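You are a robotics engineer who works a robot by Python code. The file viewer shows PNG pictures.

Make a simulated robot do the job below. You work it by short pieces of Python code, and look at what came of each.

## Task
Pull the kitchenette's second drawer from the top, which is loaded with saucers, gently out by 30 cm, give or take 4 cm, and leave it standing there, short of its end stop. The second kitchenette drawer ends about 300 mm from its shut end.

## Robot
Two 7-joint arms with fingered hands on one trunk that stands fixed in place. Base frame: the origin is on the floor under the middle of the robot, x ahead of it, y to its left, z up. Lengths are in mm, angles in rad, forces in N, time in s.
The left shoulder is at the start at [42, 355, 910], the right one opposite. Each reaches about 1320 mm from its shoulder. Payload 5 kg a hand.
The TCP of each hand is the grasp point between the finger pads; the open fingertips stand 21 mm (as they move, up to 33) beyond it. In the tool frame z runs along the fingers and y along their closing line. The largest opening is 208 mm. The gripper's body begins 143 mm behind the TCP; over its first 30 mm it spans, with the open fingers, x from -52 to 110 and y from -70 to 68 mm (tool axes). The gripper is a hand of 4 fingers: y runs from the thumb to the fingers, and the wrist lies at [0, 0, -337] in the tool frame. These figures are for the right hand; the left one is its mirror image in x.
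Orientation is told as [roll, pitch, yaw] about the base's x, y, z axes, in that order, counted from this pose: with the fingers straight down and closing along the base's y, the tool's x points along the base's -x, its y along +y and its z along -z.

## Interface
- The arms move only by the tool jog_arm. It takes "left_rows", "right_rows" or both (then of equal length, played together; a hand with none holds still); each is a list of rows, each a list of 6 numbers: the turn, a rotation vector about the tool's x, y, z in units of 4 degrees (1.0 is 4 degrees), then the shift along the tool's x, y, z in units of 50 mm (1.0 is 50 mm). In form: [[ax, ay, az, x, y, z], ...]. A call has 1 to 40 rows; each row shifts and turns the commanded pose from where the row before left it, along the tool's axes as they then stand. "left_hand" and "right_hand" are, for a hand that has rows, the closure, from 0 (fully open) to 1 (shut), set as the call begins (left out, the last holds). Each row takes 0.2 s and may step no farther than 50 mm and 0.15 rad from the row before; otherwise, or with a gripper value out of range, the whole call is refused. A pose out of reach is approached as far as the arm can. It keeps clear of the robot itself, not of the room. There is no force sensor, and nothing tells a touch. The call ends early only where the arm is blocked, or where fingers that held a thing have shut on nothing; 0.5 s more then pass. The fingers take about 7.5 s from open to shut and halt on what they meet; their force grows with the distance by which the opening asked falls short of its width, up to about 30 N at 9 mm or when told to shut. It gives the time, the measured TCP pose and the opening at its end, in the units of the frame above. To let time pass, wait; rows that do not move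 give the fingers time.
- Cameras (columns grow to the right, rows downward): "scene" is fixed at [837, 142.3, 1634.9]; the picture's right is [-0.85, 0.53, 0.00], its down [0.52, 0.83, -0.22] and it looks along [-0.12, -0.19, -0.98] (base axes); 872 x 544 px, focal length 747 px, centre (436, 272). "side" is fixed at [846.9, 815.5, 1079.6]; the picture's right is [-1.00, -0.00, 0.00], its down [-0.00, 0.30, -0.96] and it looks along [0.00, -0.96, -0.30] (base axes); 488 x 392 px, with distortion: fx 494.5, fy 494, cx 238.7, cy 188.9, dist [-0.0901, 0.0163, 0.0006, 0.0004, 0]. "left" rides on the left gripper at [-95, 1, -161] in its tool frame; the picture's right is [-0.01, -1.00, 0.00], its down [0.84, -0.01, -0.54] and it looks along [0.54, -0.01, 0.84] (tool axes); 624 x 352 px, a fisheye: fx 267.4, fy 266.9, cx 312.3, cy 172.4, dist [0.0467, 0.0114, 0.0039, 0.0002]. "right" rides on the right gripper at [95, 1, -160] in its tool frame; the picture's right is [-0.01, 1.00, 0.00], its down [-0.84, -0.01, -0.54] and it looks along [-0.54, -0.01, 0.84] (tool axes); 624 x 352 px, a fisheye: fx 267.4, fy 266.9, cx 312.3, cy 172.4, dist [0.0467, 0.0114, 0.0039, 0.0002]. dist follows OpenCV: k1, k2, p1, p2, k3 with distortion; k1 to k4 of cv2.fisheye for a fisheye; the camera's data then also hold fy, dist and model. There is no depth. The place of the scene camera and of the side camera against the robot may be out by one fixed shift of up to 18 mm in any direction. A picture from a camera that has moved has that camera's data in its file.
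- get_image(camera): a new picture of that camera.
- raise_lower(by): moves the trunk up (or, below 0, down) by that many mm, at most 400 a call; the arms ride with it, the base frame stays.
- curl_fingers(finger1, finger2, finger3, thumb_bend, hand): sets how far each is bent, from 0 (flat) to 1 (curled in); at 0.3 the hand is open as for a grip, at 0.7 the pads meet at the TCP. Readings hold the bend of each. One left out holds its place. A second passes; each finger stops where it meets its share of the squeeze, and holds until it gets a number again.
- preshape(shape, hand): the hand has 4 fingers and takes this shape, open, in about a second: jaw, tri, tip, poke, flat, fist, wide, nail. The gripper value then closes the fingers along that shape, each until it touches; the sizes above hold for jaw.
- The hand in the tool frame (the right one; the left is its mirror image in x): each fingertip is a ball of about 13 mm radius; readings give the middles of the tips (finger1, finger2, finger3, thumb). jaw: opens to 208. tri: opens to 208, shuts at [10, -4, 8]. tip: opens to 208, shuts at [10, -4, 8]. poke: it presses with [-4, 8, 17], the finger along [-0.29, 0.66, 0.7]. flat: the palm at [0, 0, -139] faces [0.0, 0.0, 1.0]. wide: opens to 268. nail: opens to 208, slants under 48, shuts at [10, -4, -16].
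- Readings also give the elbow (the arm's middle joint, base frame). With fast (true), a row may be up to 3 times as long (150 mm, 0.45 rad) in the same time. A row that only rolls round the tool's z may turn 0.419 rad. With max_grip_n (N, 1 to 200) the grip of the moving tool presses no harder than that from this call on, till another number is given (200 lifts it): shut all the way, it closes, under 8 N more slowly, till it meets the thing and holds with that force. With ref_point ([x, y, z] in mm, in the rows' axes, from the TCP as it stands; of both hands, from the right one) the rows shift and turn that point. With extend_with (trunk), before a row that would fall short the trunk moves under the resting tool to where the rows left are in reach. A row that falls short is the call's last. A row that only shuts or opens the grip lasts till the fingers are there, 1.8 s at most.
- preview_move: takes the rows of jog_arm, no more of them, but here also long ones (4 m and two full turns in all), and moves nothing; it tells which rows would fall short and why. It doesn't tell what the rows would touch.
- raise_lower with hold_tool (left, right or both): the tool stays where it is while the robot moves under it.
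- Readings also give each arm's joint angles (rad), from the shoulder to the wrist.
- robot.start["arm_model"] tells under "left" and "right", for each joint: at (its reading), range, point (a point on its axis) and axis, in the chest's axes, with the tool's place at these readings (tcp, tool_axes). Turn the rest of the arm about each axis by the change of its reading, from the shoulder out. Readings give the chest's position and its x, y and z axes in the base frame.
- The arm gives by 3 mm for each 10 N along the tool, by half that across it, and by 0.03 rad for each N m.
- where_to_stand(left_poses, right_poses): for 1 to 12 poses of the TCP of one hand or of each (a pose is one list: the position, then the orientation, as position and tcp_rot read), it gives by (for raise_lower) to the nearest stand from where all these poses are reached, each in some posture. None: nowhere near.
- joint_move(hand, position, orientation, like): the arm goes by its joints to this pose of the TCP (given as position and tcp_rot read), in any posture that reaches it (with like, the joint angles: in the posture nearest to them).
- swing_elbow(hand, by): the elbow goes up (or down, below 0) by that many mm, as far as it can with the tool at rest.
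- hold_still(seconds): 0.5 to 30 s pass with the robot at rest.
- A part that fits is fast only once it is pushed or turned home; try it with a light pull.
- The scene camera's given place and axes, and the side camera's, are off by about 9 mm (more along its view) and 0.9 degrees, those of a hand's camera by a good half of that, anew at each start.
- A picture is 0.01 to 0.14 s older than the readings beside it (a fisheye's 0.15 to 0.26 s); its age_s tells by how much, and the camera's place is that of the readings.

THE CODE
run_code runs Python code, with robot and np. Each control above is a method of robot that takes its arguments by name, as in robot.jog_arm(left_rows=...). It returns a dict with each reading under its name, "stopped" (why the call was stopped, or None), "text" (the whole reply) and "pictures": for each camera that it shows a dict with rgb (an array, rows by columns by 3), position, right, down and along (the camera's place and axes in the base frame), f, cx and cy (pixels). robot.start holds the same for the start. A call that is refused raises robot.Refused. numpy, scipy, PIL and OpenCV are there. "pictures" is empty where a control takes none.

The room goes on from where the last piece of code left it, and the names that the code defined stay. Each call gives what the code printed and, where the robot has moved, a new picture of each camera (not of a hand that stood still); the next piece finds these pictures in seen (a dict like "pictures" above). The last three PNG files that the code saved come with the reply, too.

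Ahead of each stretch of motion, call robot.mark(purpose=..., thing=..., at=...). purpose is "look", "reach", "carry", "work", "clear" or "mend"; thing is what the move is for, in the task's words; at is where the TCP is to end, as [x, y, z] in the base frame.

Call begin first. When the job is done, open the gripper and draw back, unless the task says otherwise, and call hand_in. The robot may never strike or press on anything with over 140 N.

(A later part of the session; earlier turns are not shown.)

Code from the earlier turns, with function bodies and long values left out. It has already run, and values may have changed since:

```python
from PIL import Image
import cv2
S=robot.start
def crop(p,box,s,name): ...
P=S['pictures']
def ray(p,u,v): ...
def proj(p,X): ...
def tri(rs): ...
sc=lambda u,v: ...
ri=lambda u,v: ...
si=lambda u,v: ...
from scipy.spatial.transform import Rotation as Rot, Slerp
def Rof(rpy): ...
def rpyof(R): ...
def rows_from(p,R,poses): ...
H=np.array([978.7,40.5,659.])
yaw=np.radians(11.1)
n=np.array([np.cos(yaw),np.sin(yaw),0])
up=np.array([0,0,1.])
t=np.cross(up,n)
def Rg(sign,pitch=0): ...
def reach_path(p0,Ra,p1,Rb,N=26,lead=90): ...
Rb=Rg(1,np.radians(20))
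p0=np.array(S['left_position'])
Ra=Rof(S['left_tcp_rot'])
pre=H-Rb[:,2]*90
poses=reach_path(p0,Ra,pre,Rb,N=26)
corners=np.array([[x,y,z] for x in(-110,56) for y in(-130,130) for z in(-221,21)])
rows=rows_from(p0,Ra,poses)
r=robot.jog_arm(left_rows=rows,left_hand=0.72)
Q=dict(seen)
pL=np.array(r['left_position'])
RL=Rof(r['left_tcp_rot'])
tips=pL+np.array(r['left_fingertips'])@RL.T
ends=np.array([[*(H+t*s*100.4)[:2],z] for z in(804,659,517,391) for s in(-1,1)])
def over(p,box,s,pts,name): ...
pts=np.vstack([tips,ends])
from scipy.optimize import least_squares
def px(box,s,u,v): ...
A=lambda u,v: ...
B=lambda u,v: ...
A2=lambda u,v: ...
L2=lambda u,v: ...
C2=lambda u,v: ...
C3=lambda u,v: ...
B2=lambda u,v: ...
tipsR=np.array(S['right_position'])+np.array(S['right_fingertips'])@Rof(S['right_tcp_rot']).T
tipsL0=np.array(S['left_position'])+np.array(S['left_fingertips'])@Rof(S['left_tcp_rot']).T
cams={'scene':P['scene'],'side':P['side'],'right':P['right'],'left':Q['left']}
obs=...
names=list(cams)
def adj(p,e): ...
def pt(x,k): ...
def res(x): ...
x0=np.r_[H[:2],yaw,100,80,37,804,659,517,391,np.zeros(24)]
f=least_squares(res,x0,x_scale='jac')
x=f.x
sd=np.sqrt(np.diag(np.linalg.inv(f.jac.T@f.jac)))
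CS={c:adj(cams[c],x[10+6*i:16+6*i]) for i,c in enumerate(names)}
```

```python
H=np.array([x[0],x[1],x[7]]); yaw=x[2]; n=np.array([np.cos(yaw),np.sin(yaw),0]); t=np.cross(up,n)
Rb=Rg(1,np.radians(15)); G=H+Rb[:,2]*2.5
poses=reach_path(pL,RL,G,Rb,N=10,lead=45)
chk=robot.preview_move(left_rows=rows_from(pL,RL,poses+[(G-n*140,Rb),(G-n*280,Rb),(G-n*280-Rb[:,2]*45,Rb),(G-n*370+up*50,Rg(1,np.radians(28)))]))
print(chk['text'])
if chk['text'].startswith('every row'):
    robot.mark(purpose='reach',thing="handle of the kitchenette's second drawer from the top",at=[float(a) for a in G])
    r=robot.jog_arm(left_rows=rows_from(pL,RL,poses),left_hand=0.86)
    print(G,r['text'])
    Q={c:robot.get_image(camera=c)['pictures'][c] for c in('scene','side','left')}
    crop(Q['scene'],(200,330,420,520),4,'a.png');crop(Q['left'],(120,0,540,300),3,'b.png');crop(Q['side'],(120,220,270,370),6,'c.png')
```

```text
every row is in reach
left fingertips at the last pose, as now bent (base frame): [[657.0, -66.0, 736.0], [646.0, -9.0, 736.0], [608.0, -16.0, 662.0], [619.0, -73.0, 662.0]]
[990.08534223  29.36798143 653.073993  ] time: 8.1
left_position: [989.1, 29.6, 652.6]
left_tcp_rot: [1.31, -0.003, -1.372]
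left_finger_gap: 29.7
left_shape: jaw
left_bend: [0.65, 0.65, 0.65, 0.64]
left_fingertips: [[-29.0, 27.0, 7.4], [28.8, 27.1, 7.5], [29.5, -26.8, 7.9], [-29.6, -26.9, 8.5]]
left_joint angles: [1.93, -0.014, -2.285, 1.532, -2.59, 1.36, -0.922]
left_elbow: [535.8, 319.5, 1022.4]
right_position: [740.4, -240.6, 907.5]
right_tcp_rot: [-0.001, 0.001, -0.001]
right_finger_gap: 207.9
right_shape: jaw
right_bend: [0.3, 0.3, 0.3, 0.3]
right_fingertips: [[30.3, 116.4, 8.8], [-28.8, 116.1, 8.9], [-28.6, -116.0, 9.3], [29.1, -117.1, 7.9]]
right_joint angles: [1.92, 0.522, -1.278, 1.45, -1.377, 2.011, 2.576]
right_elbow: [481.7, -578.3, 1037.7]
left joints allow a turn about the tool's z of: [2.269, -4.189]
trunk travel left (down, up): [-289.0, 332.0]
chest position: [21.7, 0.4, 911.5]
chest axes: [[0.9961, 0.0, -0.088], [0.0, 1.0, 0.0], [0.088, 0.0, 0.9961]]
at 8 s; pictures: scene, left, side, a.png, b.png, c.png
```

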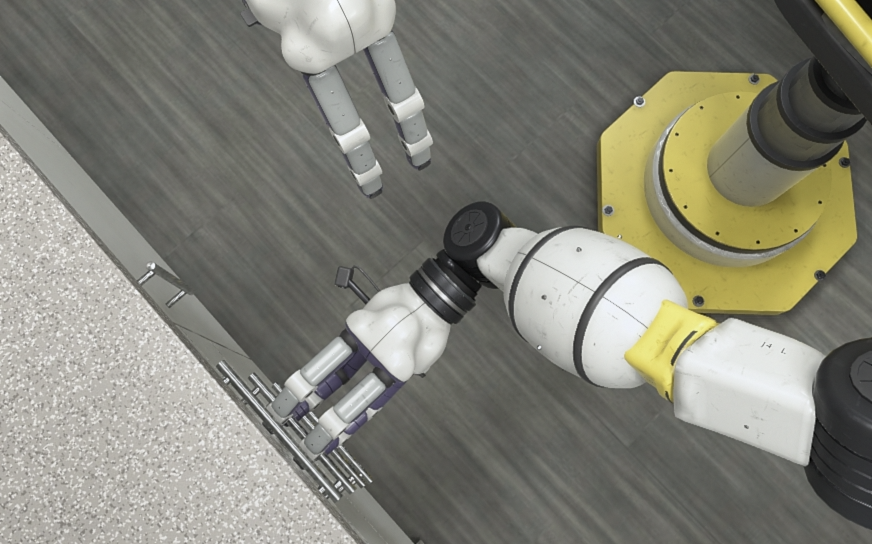

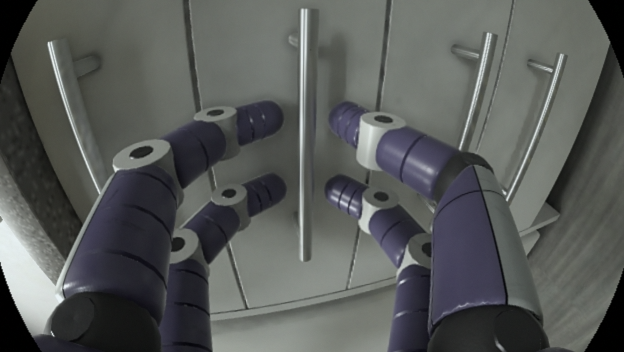

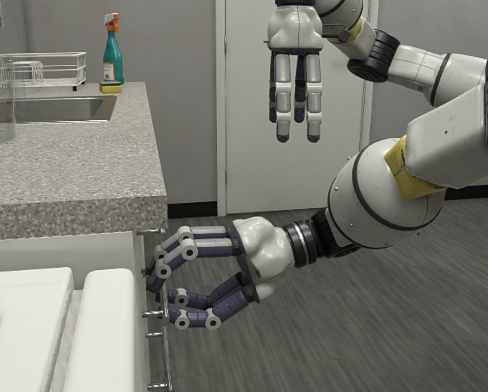

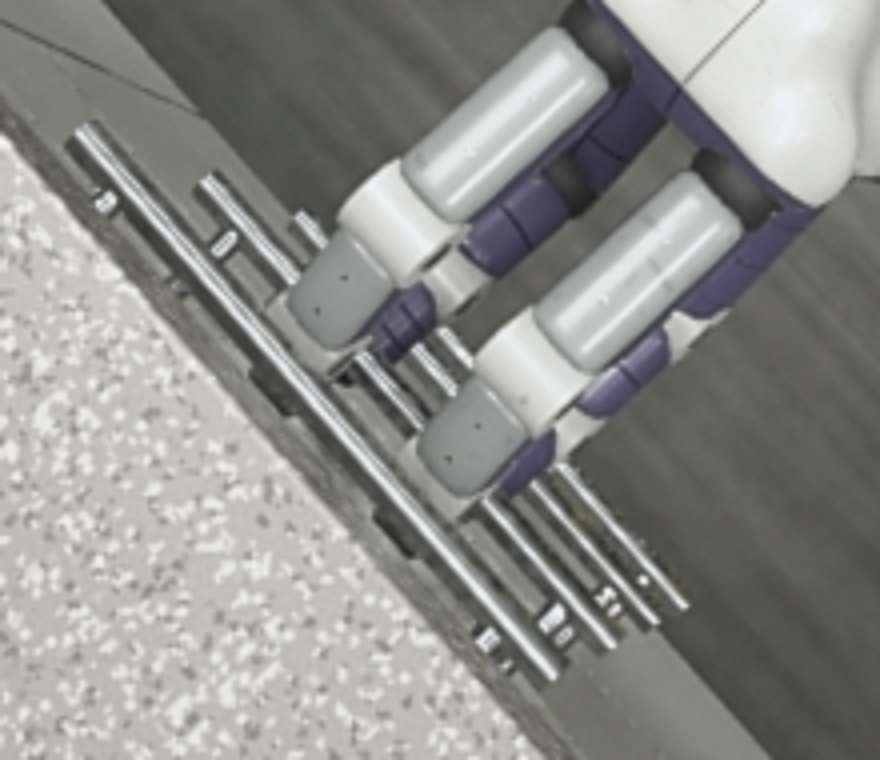

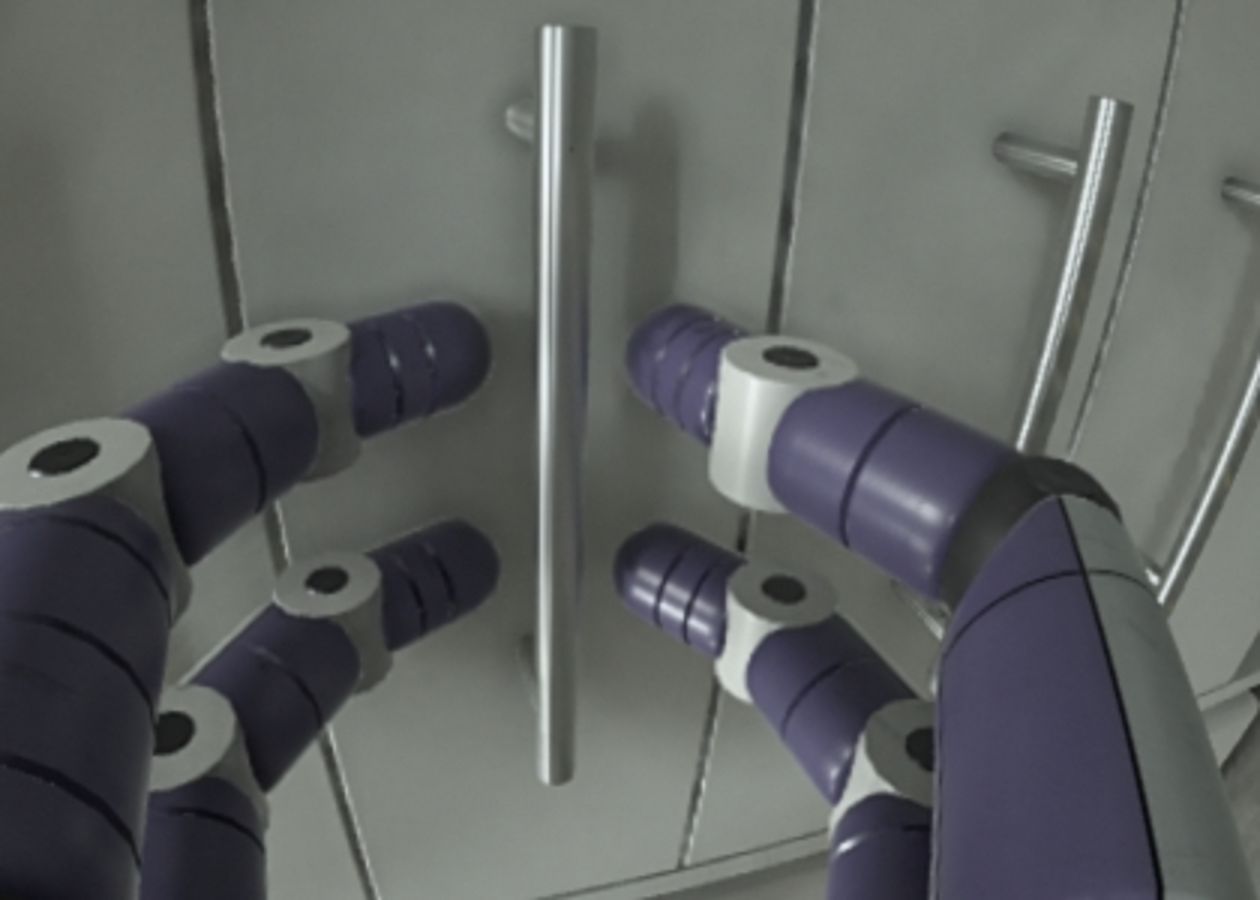

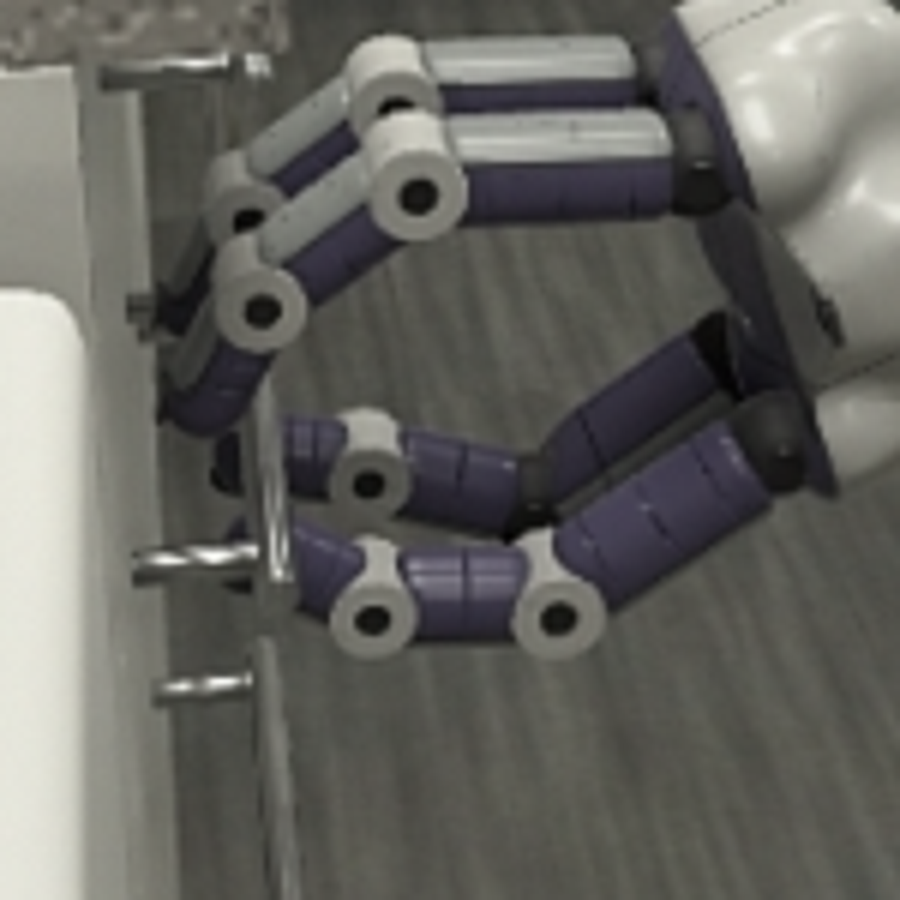

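```python
Qopen=Q
r=robot.jog_arm(left_rows=[[0,0,0,0,0,0]],left_hand=1.0)
print(r['text'])
Q={c:robot.get_image(camera=c)['pictures'][c] for c in('scene','side','left')}
crop(Q['left'],(120,0,540,300),3,'b.png');crop(Q['side'],(120,220,270,370),6,'c.png')
```

```text
time: 9.8
left_position: [990.8, 30.1, 651.8]
left_tcp_rot: [1.31, -0.001, -1.372]
left_finger_gap: 3.4
left_shape: jaw
left_bend: [0.72, 0.72, 0.71, 0.69]
left_fingertips: [[-28.5, 5.7, 5.1], [29.1, 8.0, 4.6], [28.2, -9.9, 7.2], [-28.9, -10.8, 7.1]]
left_joint angles: [1.929, -0.014, -2.286, 1.531, -2.592, 1.358, -0.922]
left_elbow: [535.8, 319.5, 1022.4]
right_position: [740.4, -240.5, 907.9]
right_tcp_rot: [-0.001, 0.001, -0.001]
right_finger_gap: 207.9
right_shape: jaw
right_bend: [0.3, 0.3, 0.3, 0.3]
right_fingertips: [[30.3, 116.4, 8.8], [-28.8, 116.1, 8.9], [-28.6, -116.0, 9.3], [29.1, -117.1, 7.9]]
right_joint angles: [1.92, 0.522, -1.278, 1.45, -1.377, 2.011, 2.576]
right_elbow: [483.8, -580.4, 1041.0]
left joints allow a turn about the tool's z of: [2.269, -4.189]
trunk travel left (down, up): [-289.0, 332.0]
chest position: [21.8, 0.4, 911.5]
chest axes: [[0.9961, 0.0, -0.0882], [0.0, 1.0, -0.0001], [0.0882, 0.0001, 0.9961]]
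at 10 s; pictures: scene, left, side, b.png, c.png
```

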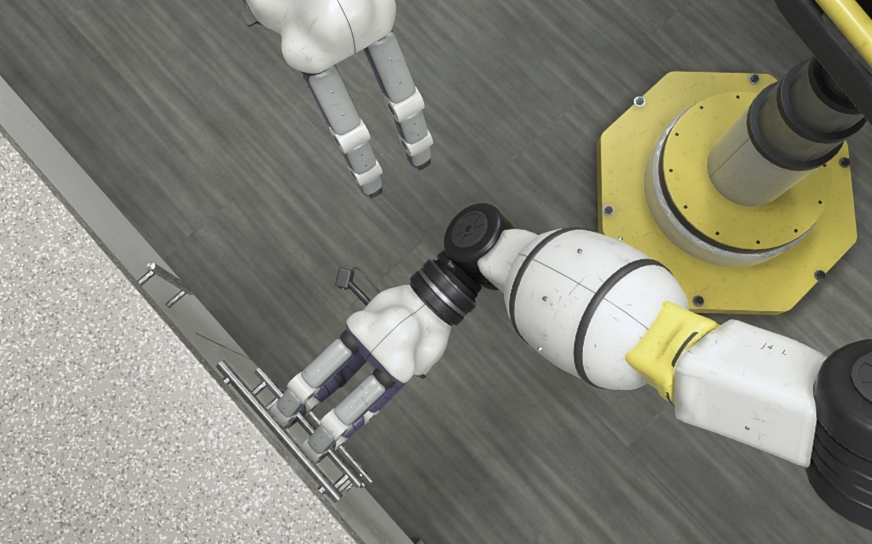

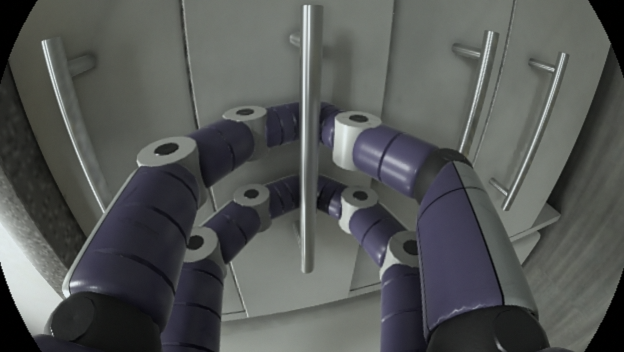

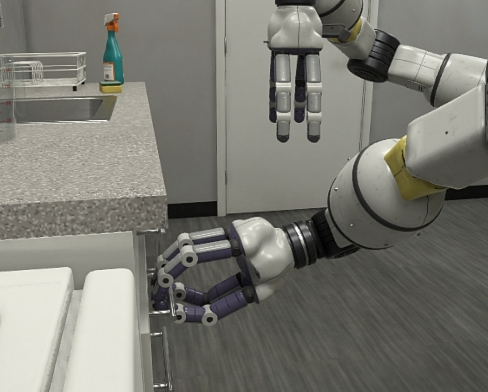

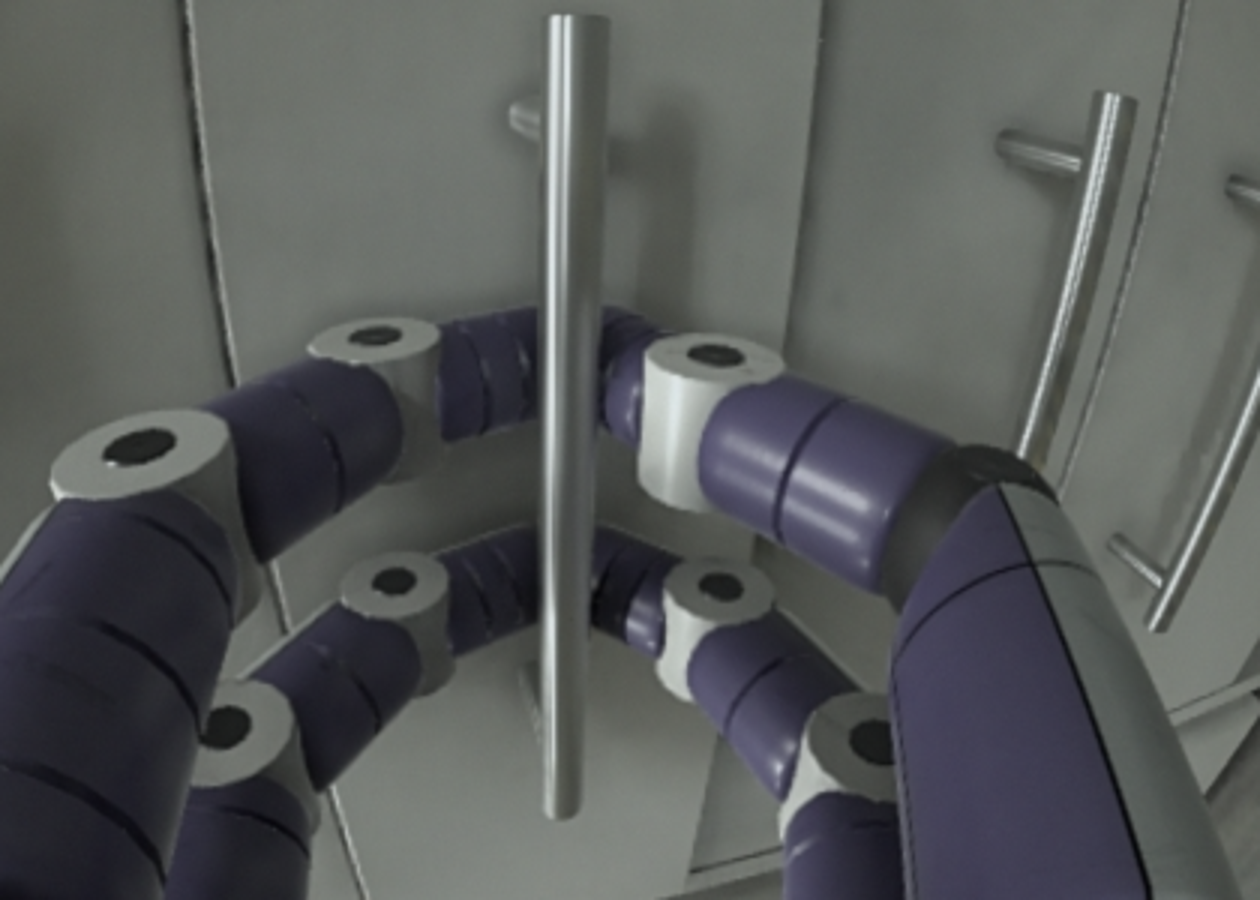

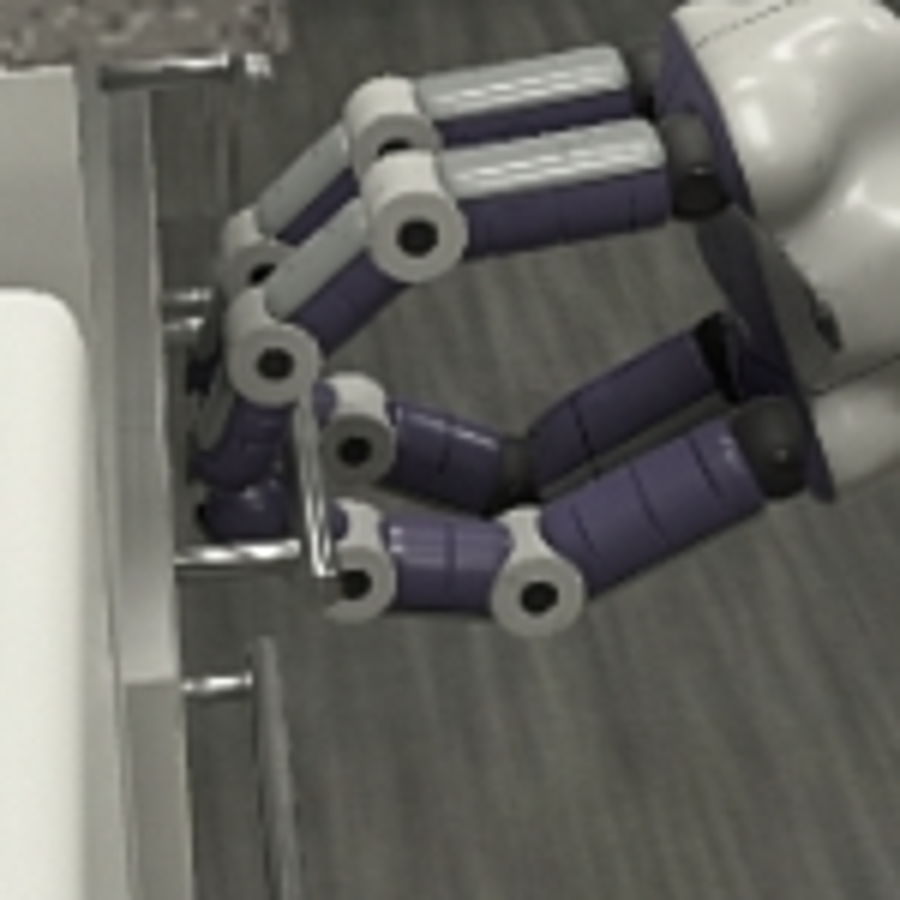

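```python
pL=np.array(r['left_position']);RL=Rof(r['left_tcp_rot']); pG=pL.copy()
N=36; D=266
poses=[(pL-n*D*(0.5-0.5*np.cos(np.pi*i/N)),RL) for i in range(1,N+1)]
rows=rows_from(pL,RL,poses)
chk=robot.preview_move(left_rows=rows); print(chk['text'])
if chk['text'].startswith('every row'):
    robot.mark(purpose='work',thing="the kitchenette's second drawer from the top",at=[float(a) for a in poses[-1][0]])
    r=robot.jog_arm(left_rows=rows)
    print(r['stopped'],r['text'])
    d=np.array(r['left_position'])-pG; print(d@n,d@t,d[2])
    Q={c:robot.get_image(camera=c)['pictures'][c] for c in('scene','side','left','right')}
    crop(Q['scene'],(200,180,600,544),3,'a.png');crop(Q['right'],(0,0,624,352),2,'b.png');crop(Q['side'],(120,200,420,392),4,'c.png')
```

```text
every row is in reach
left fingertips at the last pose, as now bent (base frame): [[739.0, -49.0, 658.0], [729.0, 8.0, 660.0], [726.0, 7.0, 642.0], [737.0, -50.0, 641.0]]
stopped in row 2 (left hand): the held thing left the tool; the commanded pose is now the measured one time: 10.4
left_position: [988.9, 29.9, 652.5]
left_tcp_rot: [1.31, -0.001, -1.372]
left_finger_gap: 0.4
left_shape: jaw
left_bend: [0.72, 0.71, 0.71, 0.69]
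left_fingertips: [[-28.8, 6.4, 6.2], [28.9, 9.2, 6.9], [28.6, -10.6, 8.1], [-28.4, -12.8, 6.3]]
left_joint angles: [1.93, -0.014, -2.285, 1.532, -2.59, 1.361, -0.922]
left_elbow: [535.8, 319.5, 1022.4]
right_position: [740.6, -240.6, 907.2]
right_tcp_rot: [-0.001, 0.001, -0.001]
right_finger_gap: 207.9
right_shape: jaw
right_bend: [0.3, 0.3, 0.3, 0.3]
right_fingertips: [[30.3, 116.4, 8.8], [-28.8, 116.1, 8.9], [-28.6, -116.0, 9.3], [29.1, -117.1, 7.9]]
right_joint angles: [1.92, 0.522, -1.278, 1.45, -1.377, 2.011, 2.576]
right_elbow: [485.2, -577.2, 1036.5]
left joints allow a turn about the tool's z of: [2.269, -4.189]
trunk travel left (down, up): [-289.0, 332.0]
chest position: [21.8, 0.4, 911.4]
chest axes: [[0.9961, 0.0001, -0.0882], [-0.0001, 1.0, 0.0], [0.0882, 0.0, 0.9961]]
stopped in row 2 (left hand): the held thing left the tool; the commanded pose is now the measured one
-1.9021928986634706 0.17793868683953523 0.7000000000000455
at 10 s; pictures: scene, side, a.png, b.png, c.png
```

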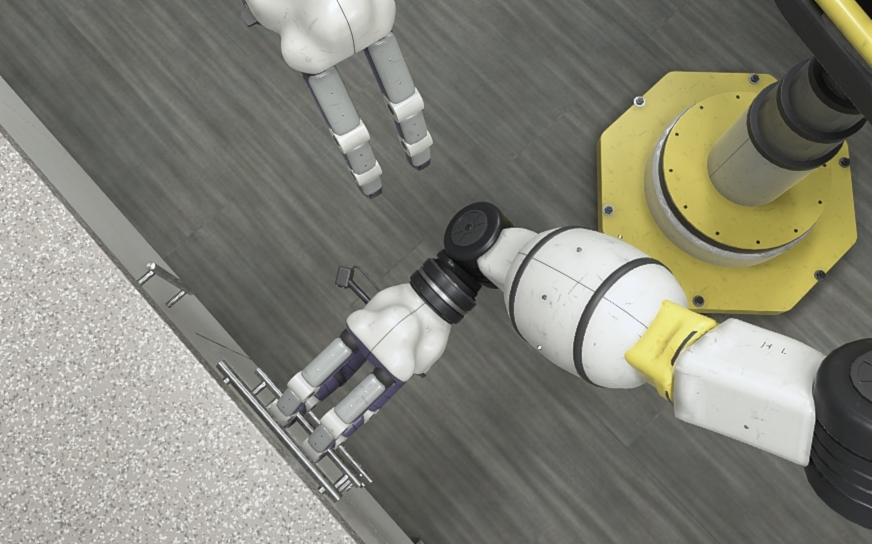

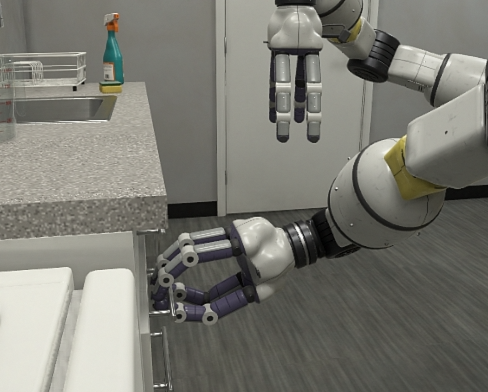

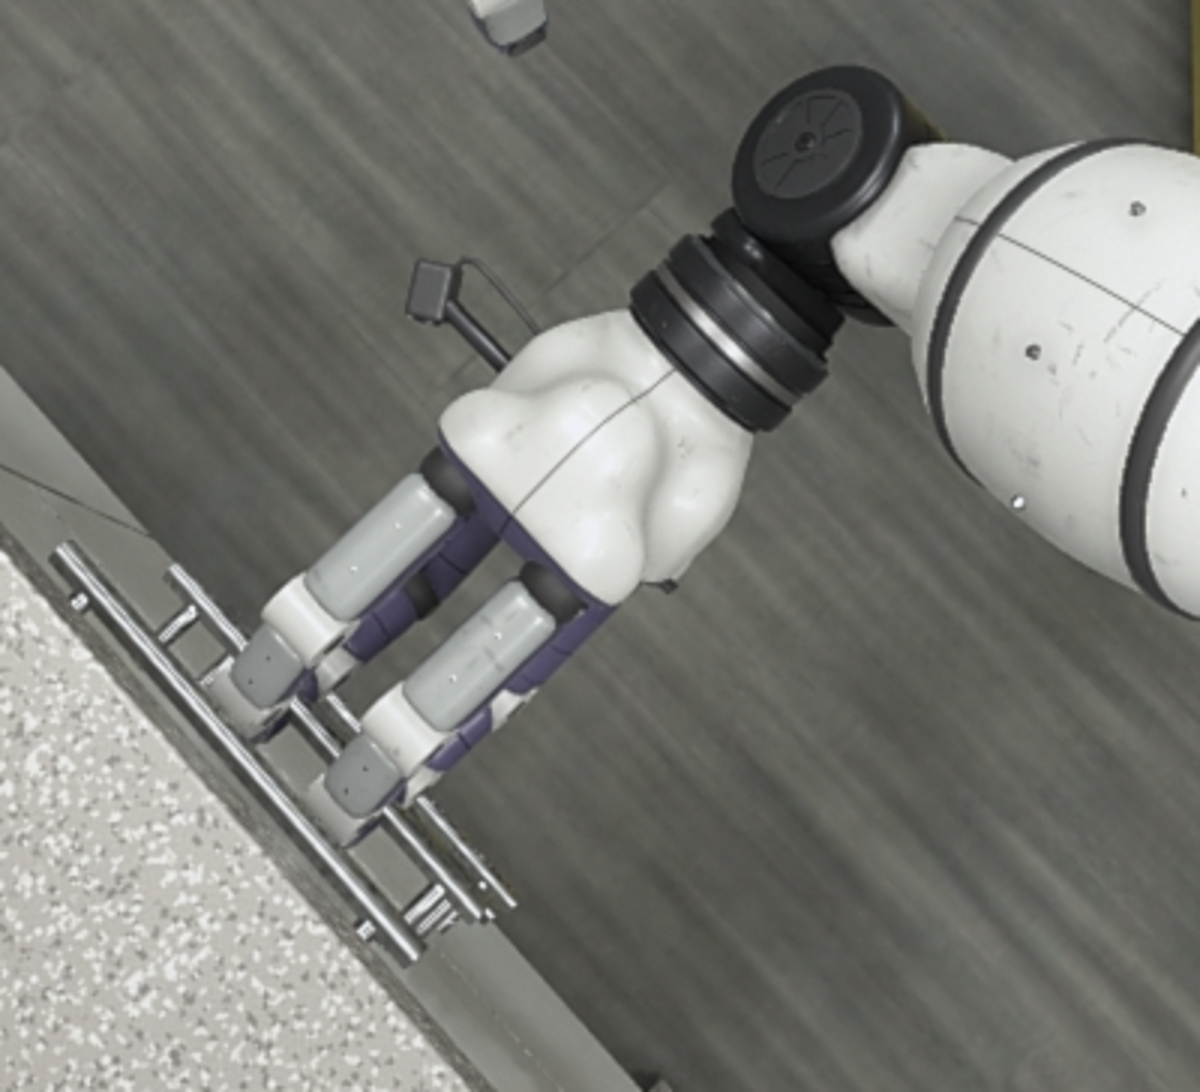

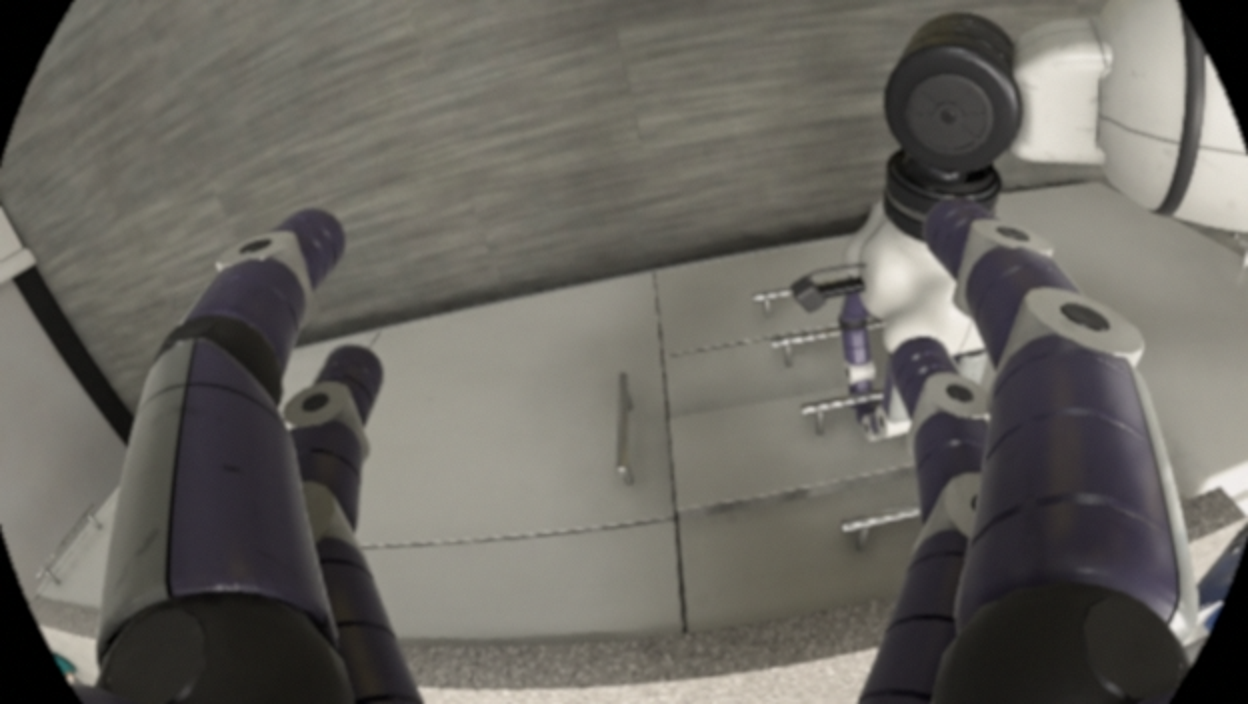

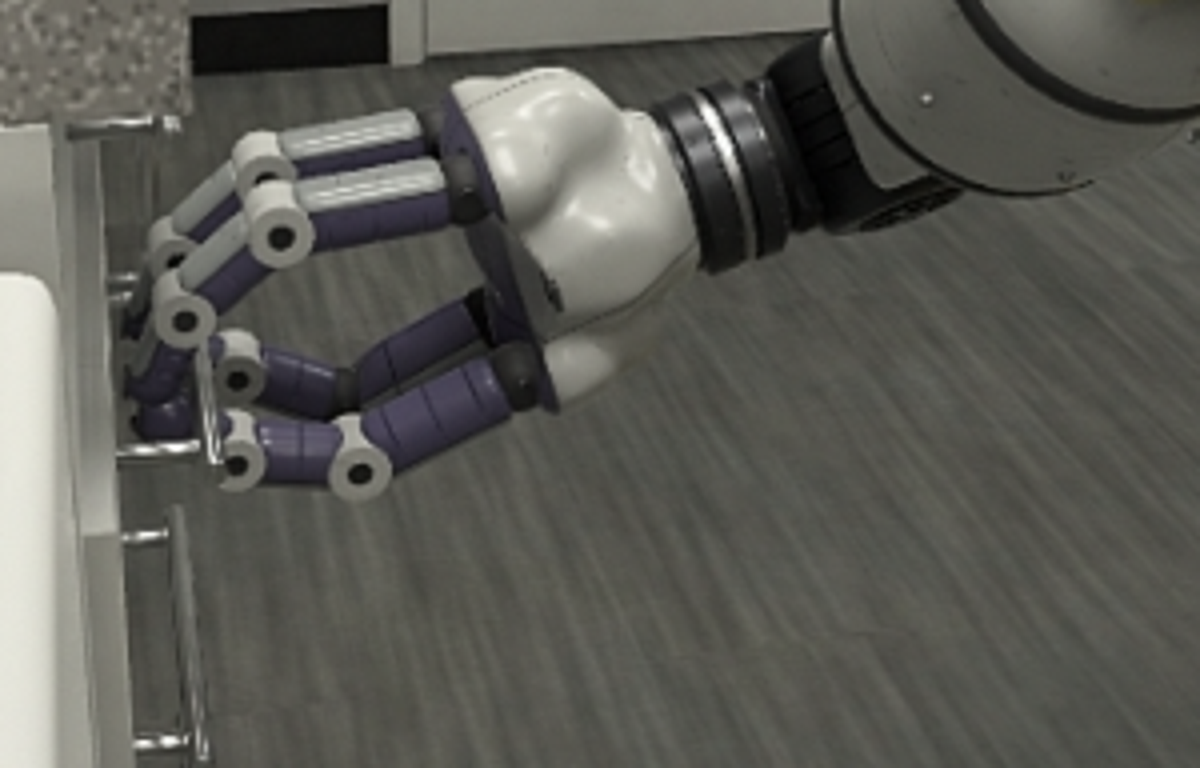

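```python
def onz(p,uv,z):
    o,d=ray(p,*uv); return o+d*(z-o[2])/d[2]
e=onz(CS['scene'],px((200,180),3,173,568),H[2]); out0=-(e-H)@n; print('out now',out0)
pL=np.array(r['left_position']);RL=Rof(r['left_tcp_rot']); pG=pL.copy()
N=36; D=266
poses=[(pL-n*D*(0.5-0.5*np.cos(np.pi*i/N)),RL) for i in range(1,N+1)]
rows=rows_from(pL,RL,poses)
if 7<out0<15:
    robot.mark(purpose='work',thing="the kitchenette's second drawer from the top",at=[float(a) for a in poses[-1][0]])
    r=robot.jog_arm(left_rows=rows)
    print(r['stopped'],r['text'])
    d=np.array(r['left_position'])-pG; print(d@n,d@t,d[2])
    Q={c:robot.get_image(camera=c)['pictures'][c] for c in('scene','side','left','right')}
    crop(Q['scene'],(160,180,600,544),3,'a.png');crop(Q['right'],(0,0,624,352),2,'b.png');crop(Q['side'],(120,200,420,392),4,'c.png')
```

```text
out now 10.664293851191383
None time: 18.1
left_position: [730.5, -22.3, 651.3]
left_tcp_rot: [1.311, -0.001, -1.37]
left_finger_gap: 0.0
left_shape: jaw
left_bend: [0.72, 0.71, 0.71, 0.7]
left_fingertips: [[-29.2, 5.8, 6.4], [28.9, 9.2, 6.9], [28.6, -10.6, 8.1], [-29.2, -11.9, 8.0]]
left_joint angles: [1.984, -0.147, -2.185, 1.981, -2.44, 1.827, -0.677]
left_elbow: [520.8, 248.7, 1047.0]
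right_position: [740.8, -241.4, 907.7]
right_tcp_rot: [-0.001, 0.001, -0.001]
right_finger_gap: 207.9
right_shape: jaw
right_bend: [0.3, 0.3, 0.3, 0.3]
right_fingertips: [[30.3, 116.4, 8.8], [-28.8, 116.1, 8.9], [-28.6, -116.0, 9.3], [29.1, -117.1, 7.9]]
right_joint angles: [1.92, 0.522, -1.278, 1.45, -1.377, 2.011, 2.576]
right_elbow: [482.5, -578.4, 1038.0]
left joints allow a turn about the tool's z of: [0.524, -4.014]
trunk travel left (down, up): [-289.0, 332.0]
chest position: [22.3, -0.1, 911.8]
chest axes: [[0.9961, 0.0001, -0.0887], [-0.0001, 1.0, -0.0001], [0.0887, 0.0001, 0.9961]]
-263.61961836020635 -0.31115208360803465 -1.2000000000000455
at 18 s; pictures: scene, left, side, a.png, b.png, c.png
```

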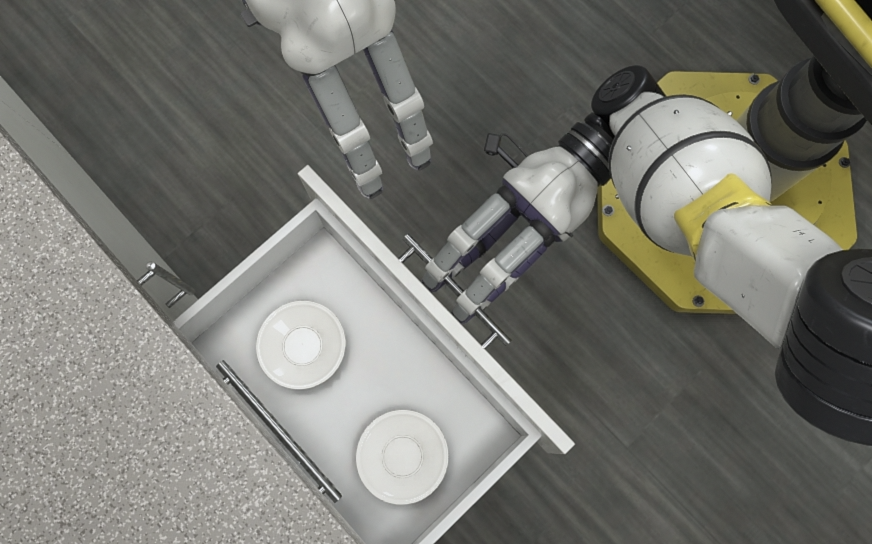

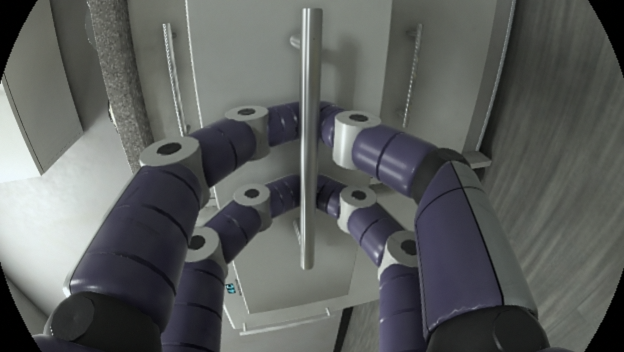

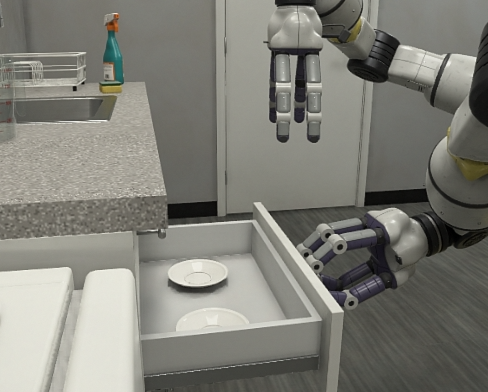

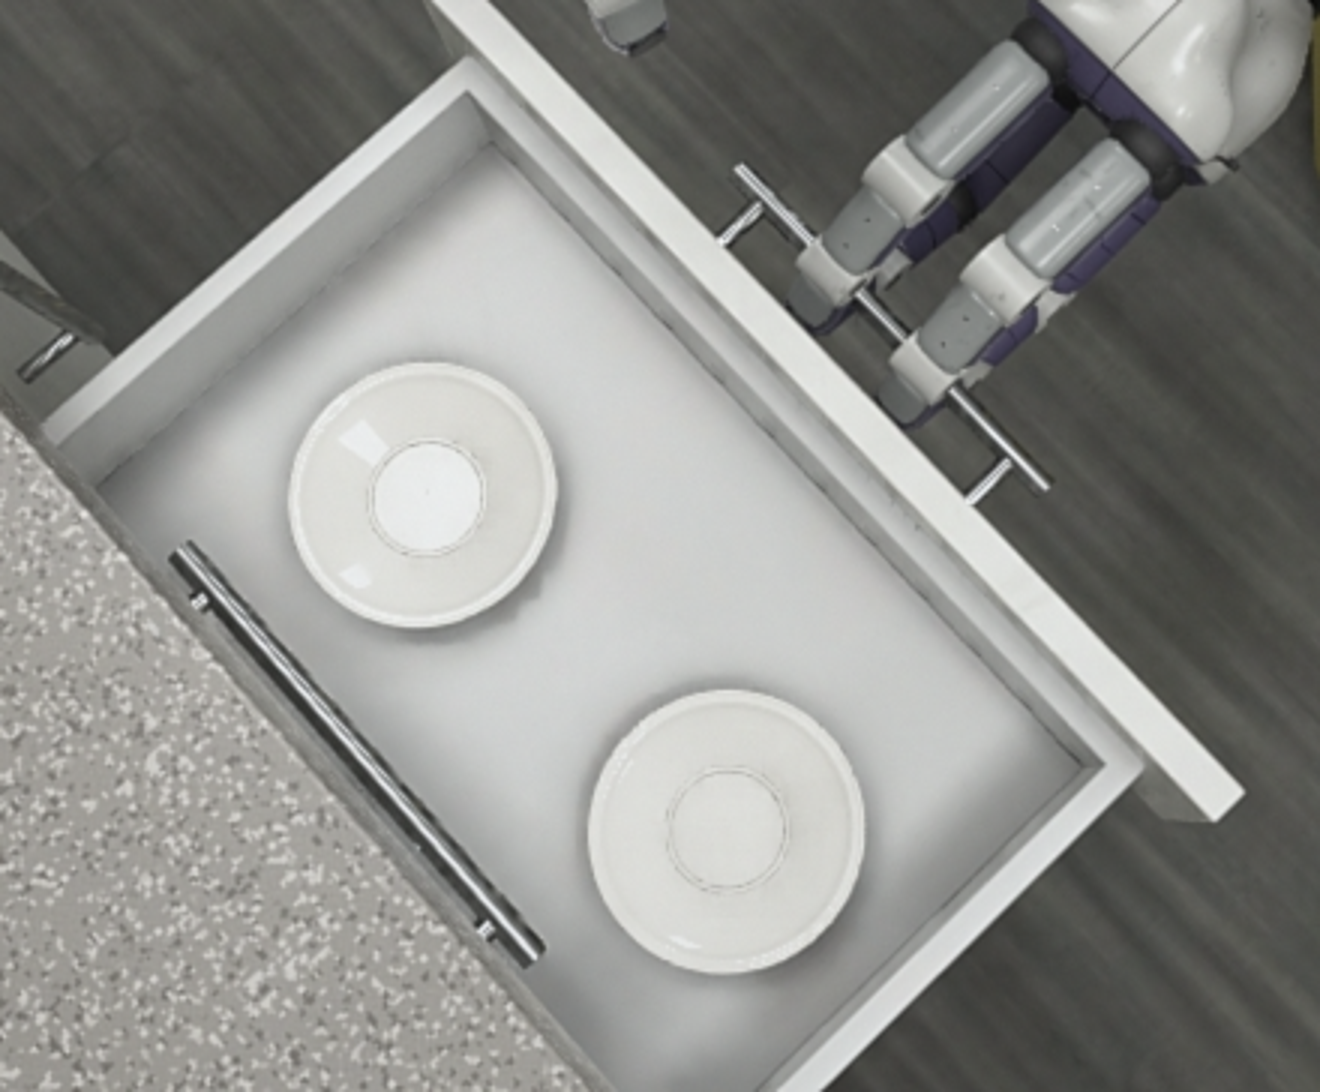

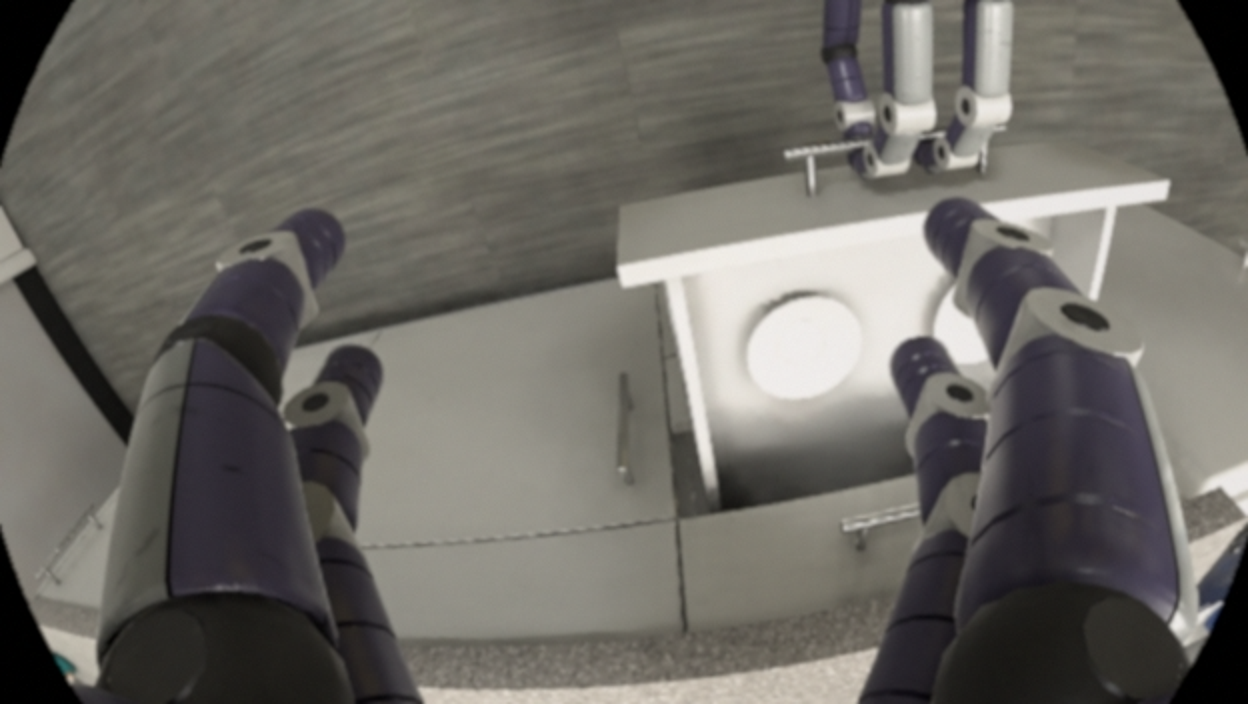

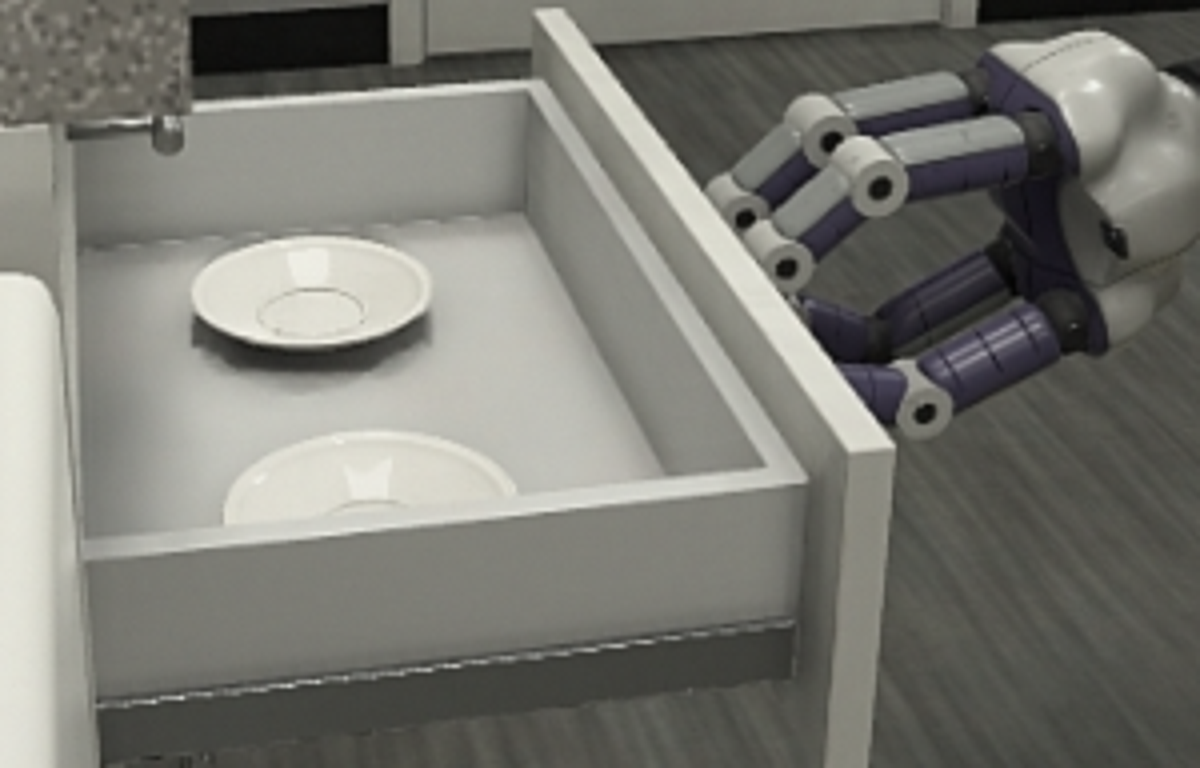

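```python
for uv in[(740,168),(1047,489)]:
    e=onz(CS['scene'],px((160,180),3,*uv),H[2]); print('out',-(e-H)@n,'along',(e-H)@t)
cr=adj(Q['right'],x[22:28]); e=onz(cr,B2(786,155),H[2]); print('right cam',-(e-H)@n,(e-H)@t)
pL=np.array(r['left_position']);RL=Rof(r['left_tcp_rot'])
def back_path(p,R,N=14):
    Re=Rg(1,np.radians(32)); pe=p-n*105+up*55; c=p-R[:,2]*60
    sl=Slerp([0,1],Rot.from_matrix([R,Re])); o=[]
    for i in range(1,N+1):
        u=i/N; s=u*u*(3-2*u); o.append(((1-s)**2*p+2*s*(1-s)*c+s*s*pe, sl(s).as_matrix()))
    return o
print(robot.preview_move(left_rows=rows_from(pL,RL,[(pL-n*8,RL)]+back_path(pL-n*8,RL)))['text'])
```

```text
out 274.48695229049287 along -100.6044354592422
out 274.35326057132414 along 98.64491600814294
right cam 272.9799163198082 -99.0208615828063
every row is in reach
left fingertips at the last pose, as now bent (base frame): [[631.0, -73.0, 710.0], [622.0, -15.0, 712.0], [613.0, -17.0, 695.0], [623.0, -74.0, 694.0]]
at 18 s; pictures: scene, side
```

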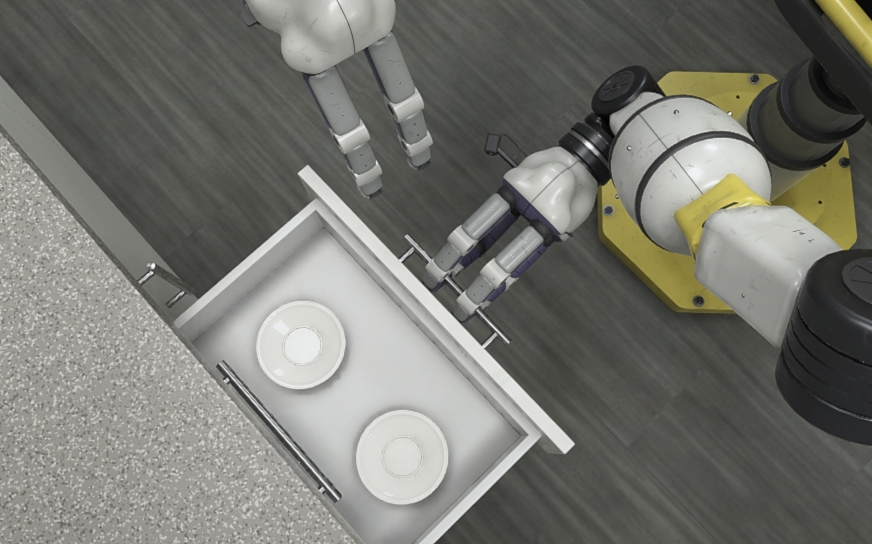

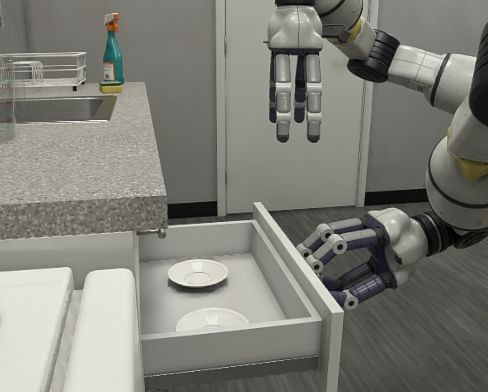

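```python
end=back_path(pL-n*8,RL)[-1][0]
robot.mark(purpose='clear',thing="the kitchenette's second drawer from the top",at=[float(a) for a in end])
r=robot.jog_arm(left_rows=rows_from(pL,RL,[(pL-n*d,RL) for d in(0.5,1.5,3.5,6,8)]),left_hand=0.85)
print(r['stopped'],r['left_position'],r['left_finger_gap'])
if r['stopped'] is None and r['left_finger_gap']>20:
    p=np.array(r['left_position']);R=Rof(r['left_tcp_rot'])
    r=robot.jog_arm(left_rows=rows_from(p,R,back_path(p,R)),left_hand=0.5)
print(r['stopped'],r['text'])
Q={c:robot.get_image(camera=c)['pictures'][c] for c in('scene','side','left','right')}
crop(Q['scene'],(160,180,600,544),3,'a.png');crop(Q['right'],(0,0,624,352),2,'b.png')
```

```text
None [719.5, -23.8, 653.4] 30.5
None time: 23.2
left_position: [616.5, -46.2, 706.3]
left_tcp_rot: [1.016, -0.003, -1.374]
left_finger_gap: 104.3
left_shape: jaw
left_bend: [0.5, 0.5, 0.5, 0.5]
left_fingertips: [[-29.5, 63.7, 8.6], [29.5, 64.2, 7.7], [28.6, -64.5, 7.6], [-28.7, -64.8, 9.3]]
left_joint angles: [2.154, -0.108, -1.93, 2.124, -2.04, 1.73, -0.709]
left_elbow: [489.9, 265.6, 1137.6]
right_position: [740.5, -241.5, 908.1]
right_tcp_rot: [-0.001, 0.001, -0.001]
right_finger_gap: 207.9
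right_shape: jaw
right_bend: [0.3, 0.3, 0.3, 0.3]
right_fingertips: [[30.3, 116.4, 8.8], [-28.8, 116.1, 8.9], [-28.6, -116.0, 9.3], [29.1, -117.1, 7.9]]
right_joint angles: [1.92, 0.522, -1.278, 1.45, -1.377, 2.011, 2.576]
right_elbow: [487.5, -576.5, 1039.0]
left joints allow a turn about the tool's z of: [1.396, -3.84]
trunk travel left (down, up): [-289.0, 332.0]
chest position: [22.0, -0.2, 911.9]
chest axes: [[0.9961, 0.0, -0.0882], [0.0, 1.0, 0.0], [0.0882, 0.0, 0.9961]]
at 23 s; pictures: scene, left, side, a.png, b.png
```

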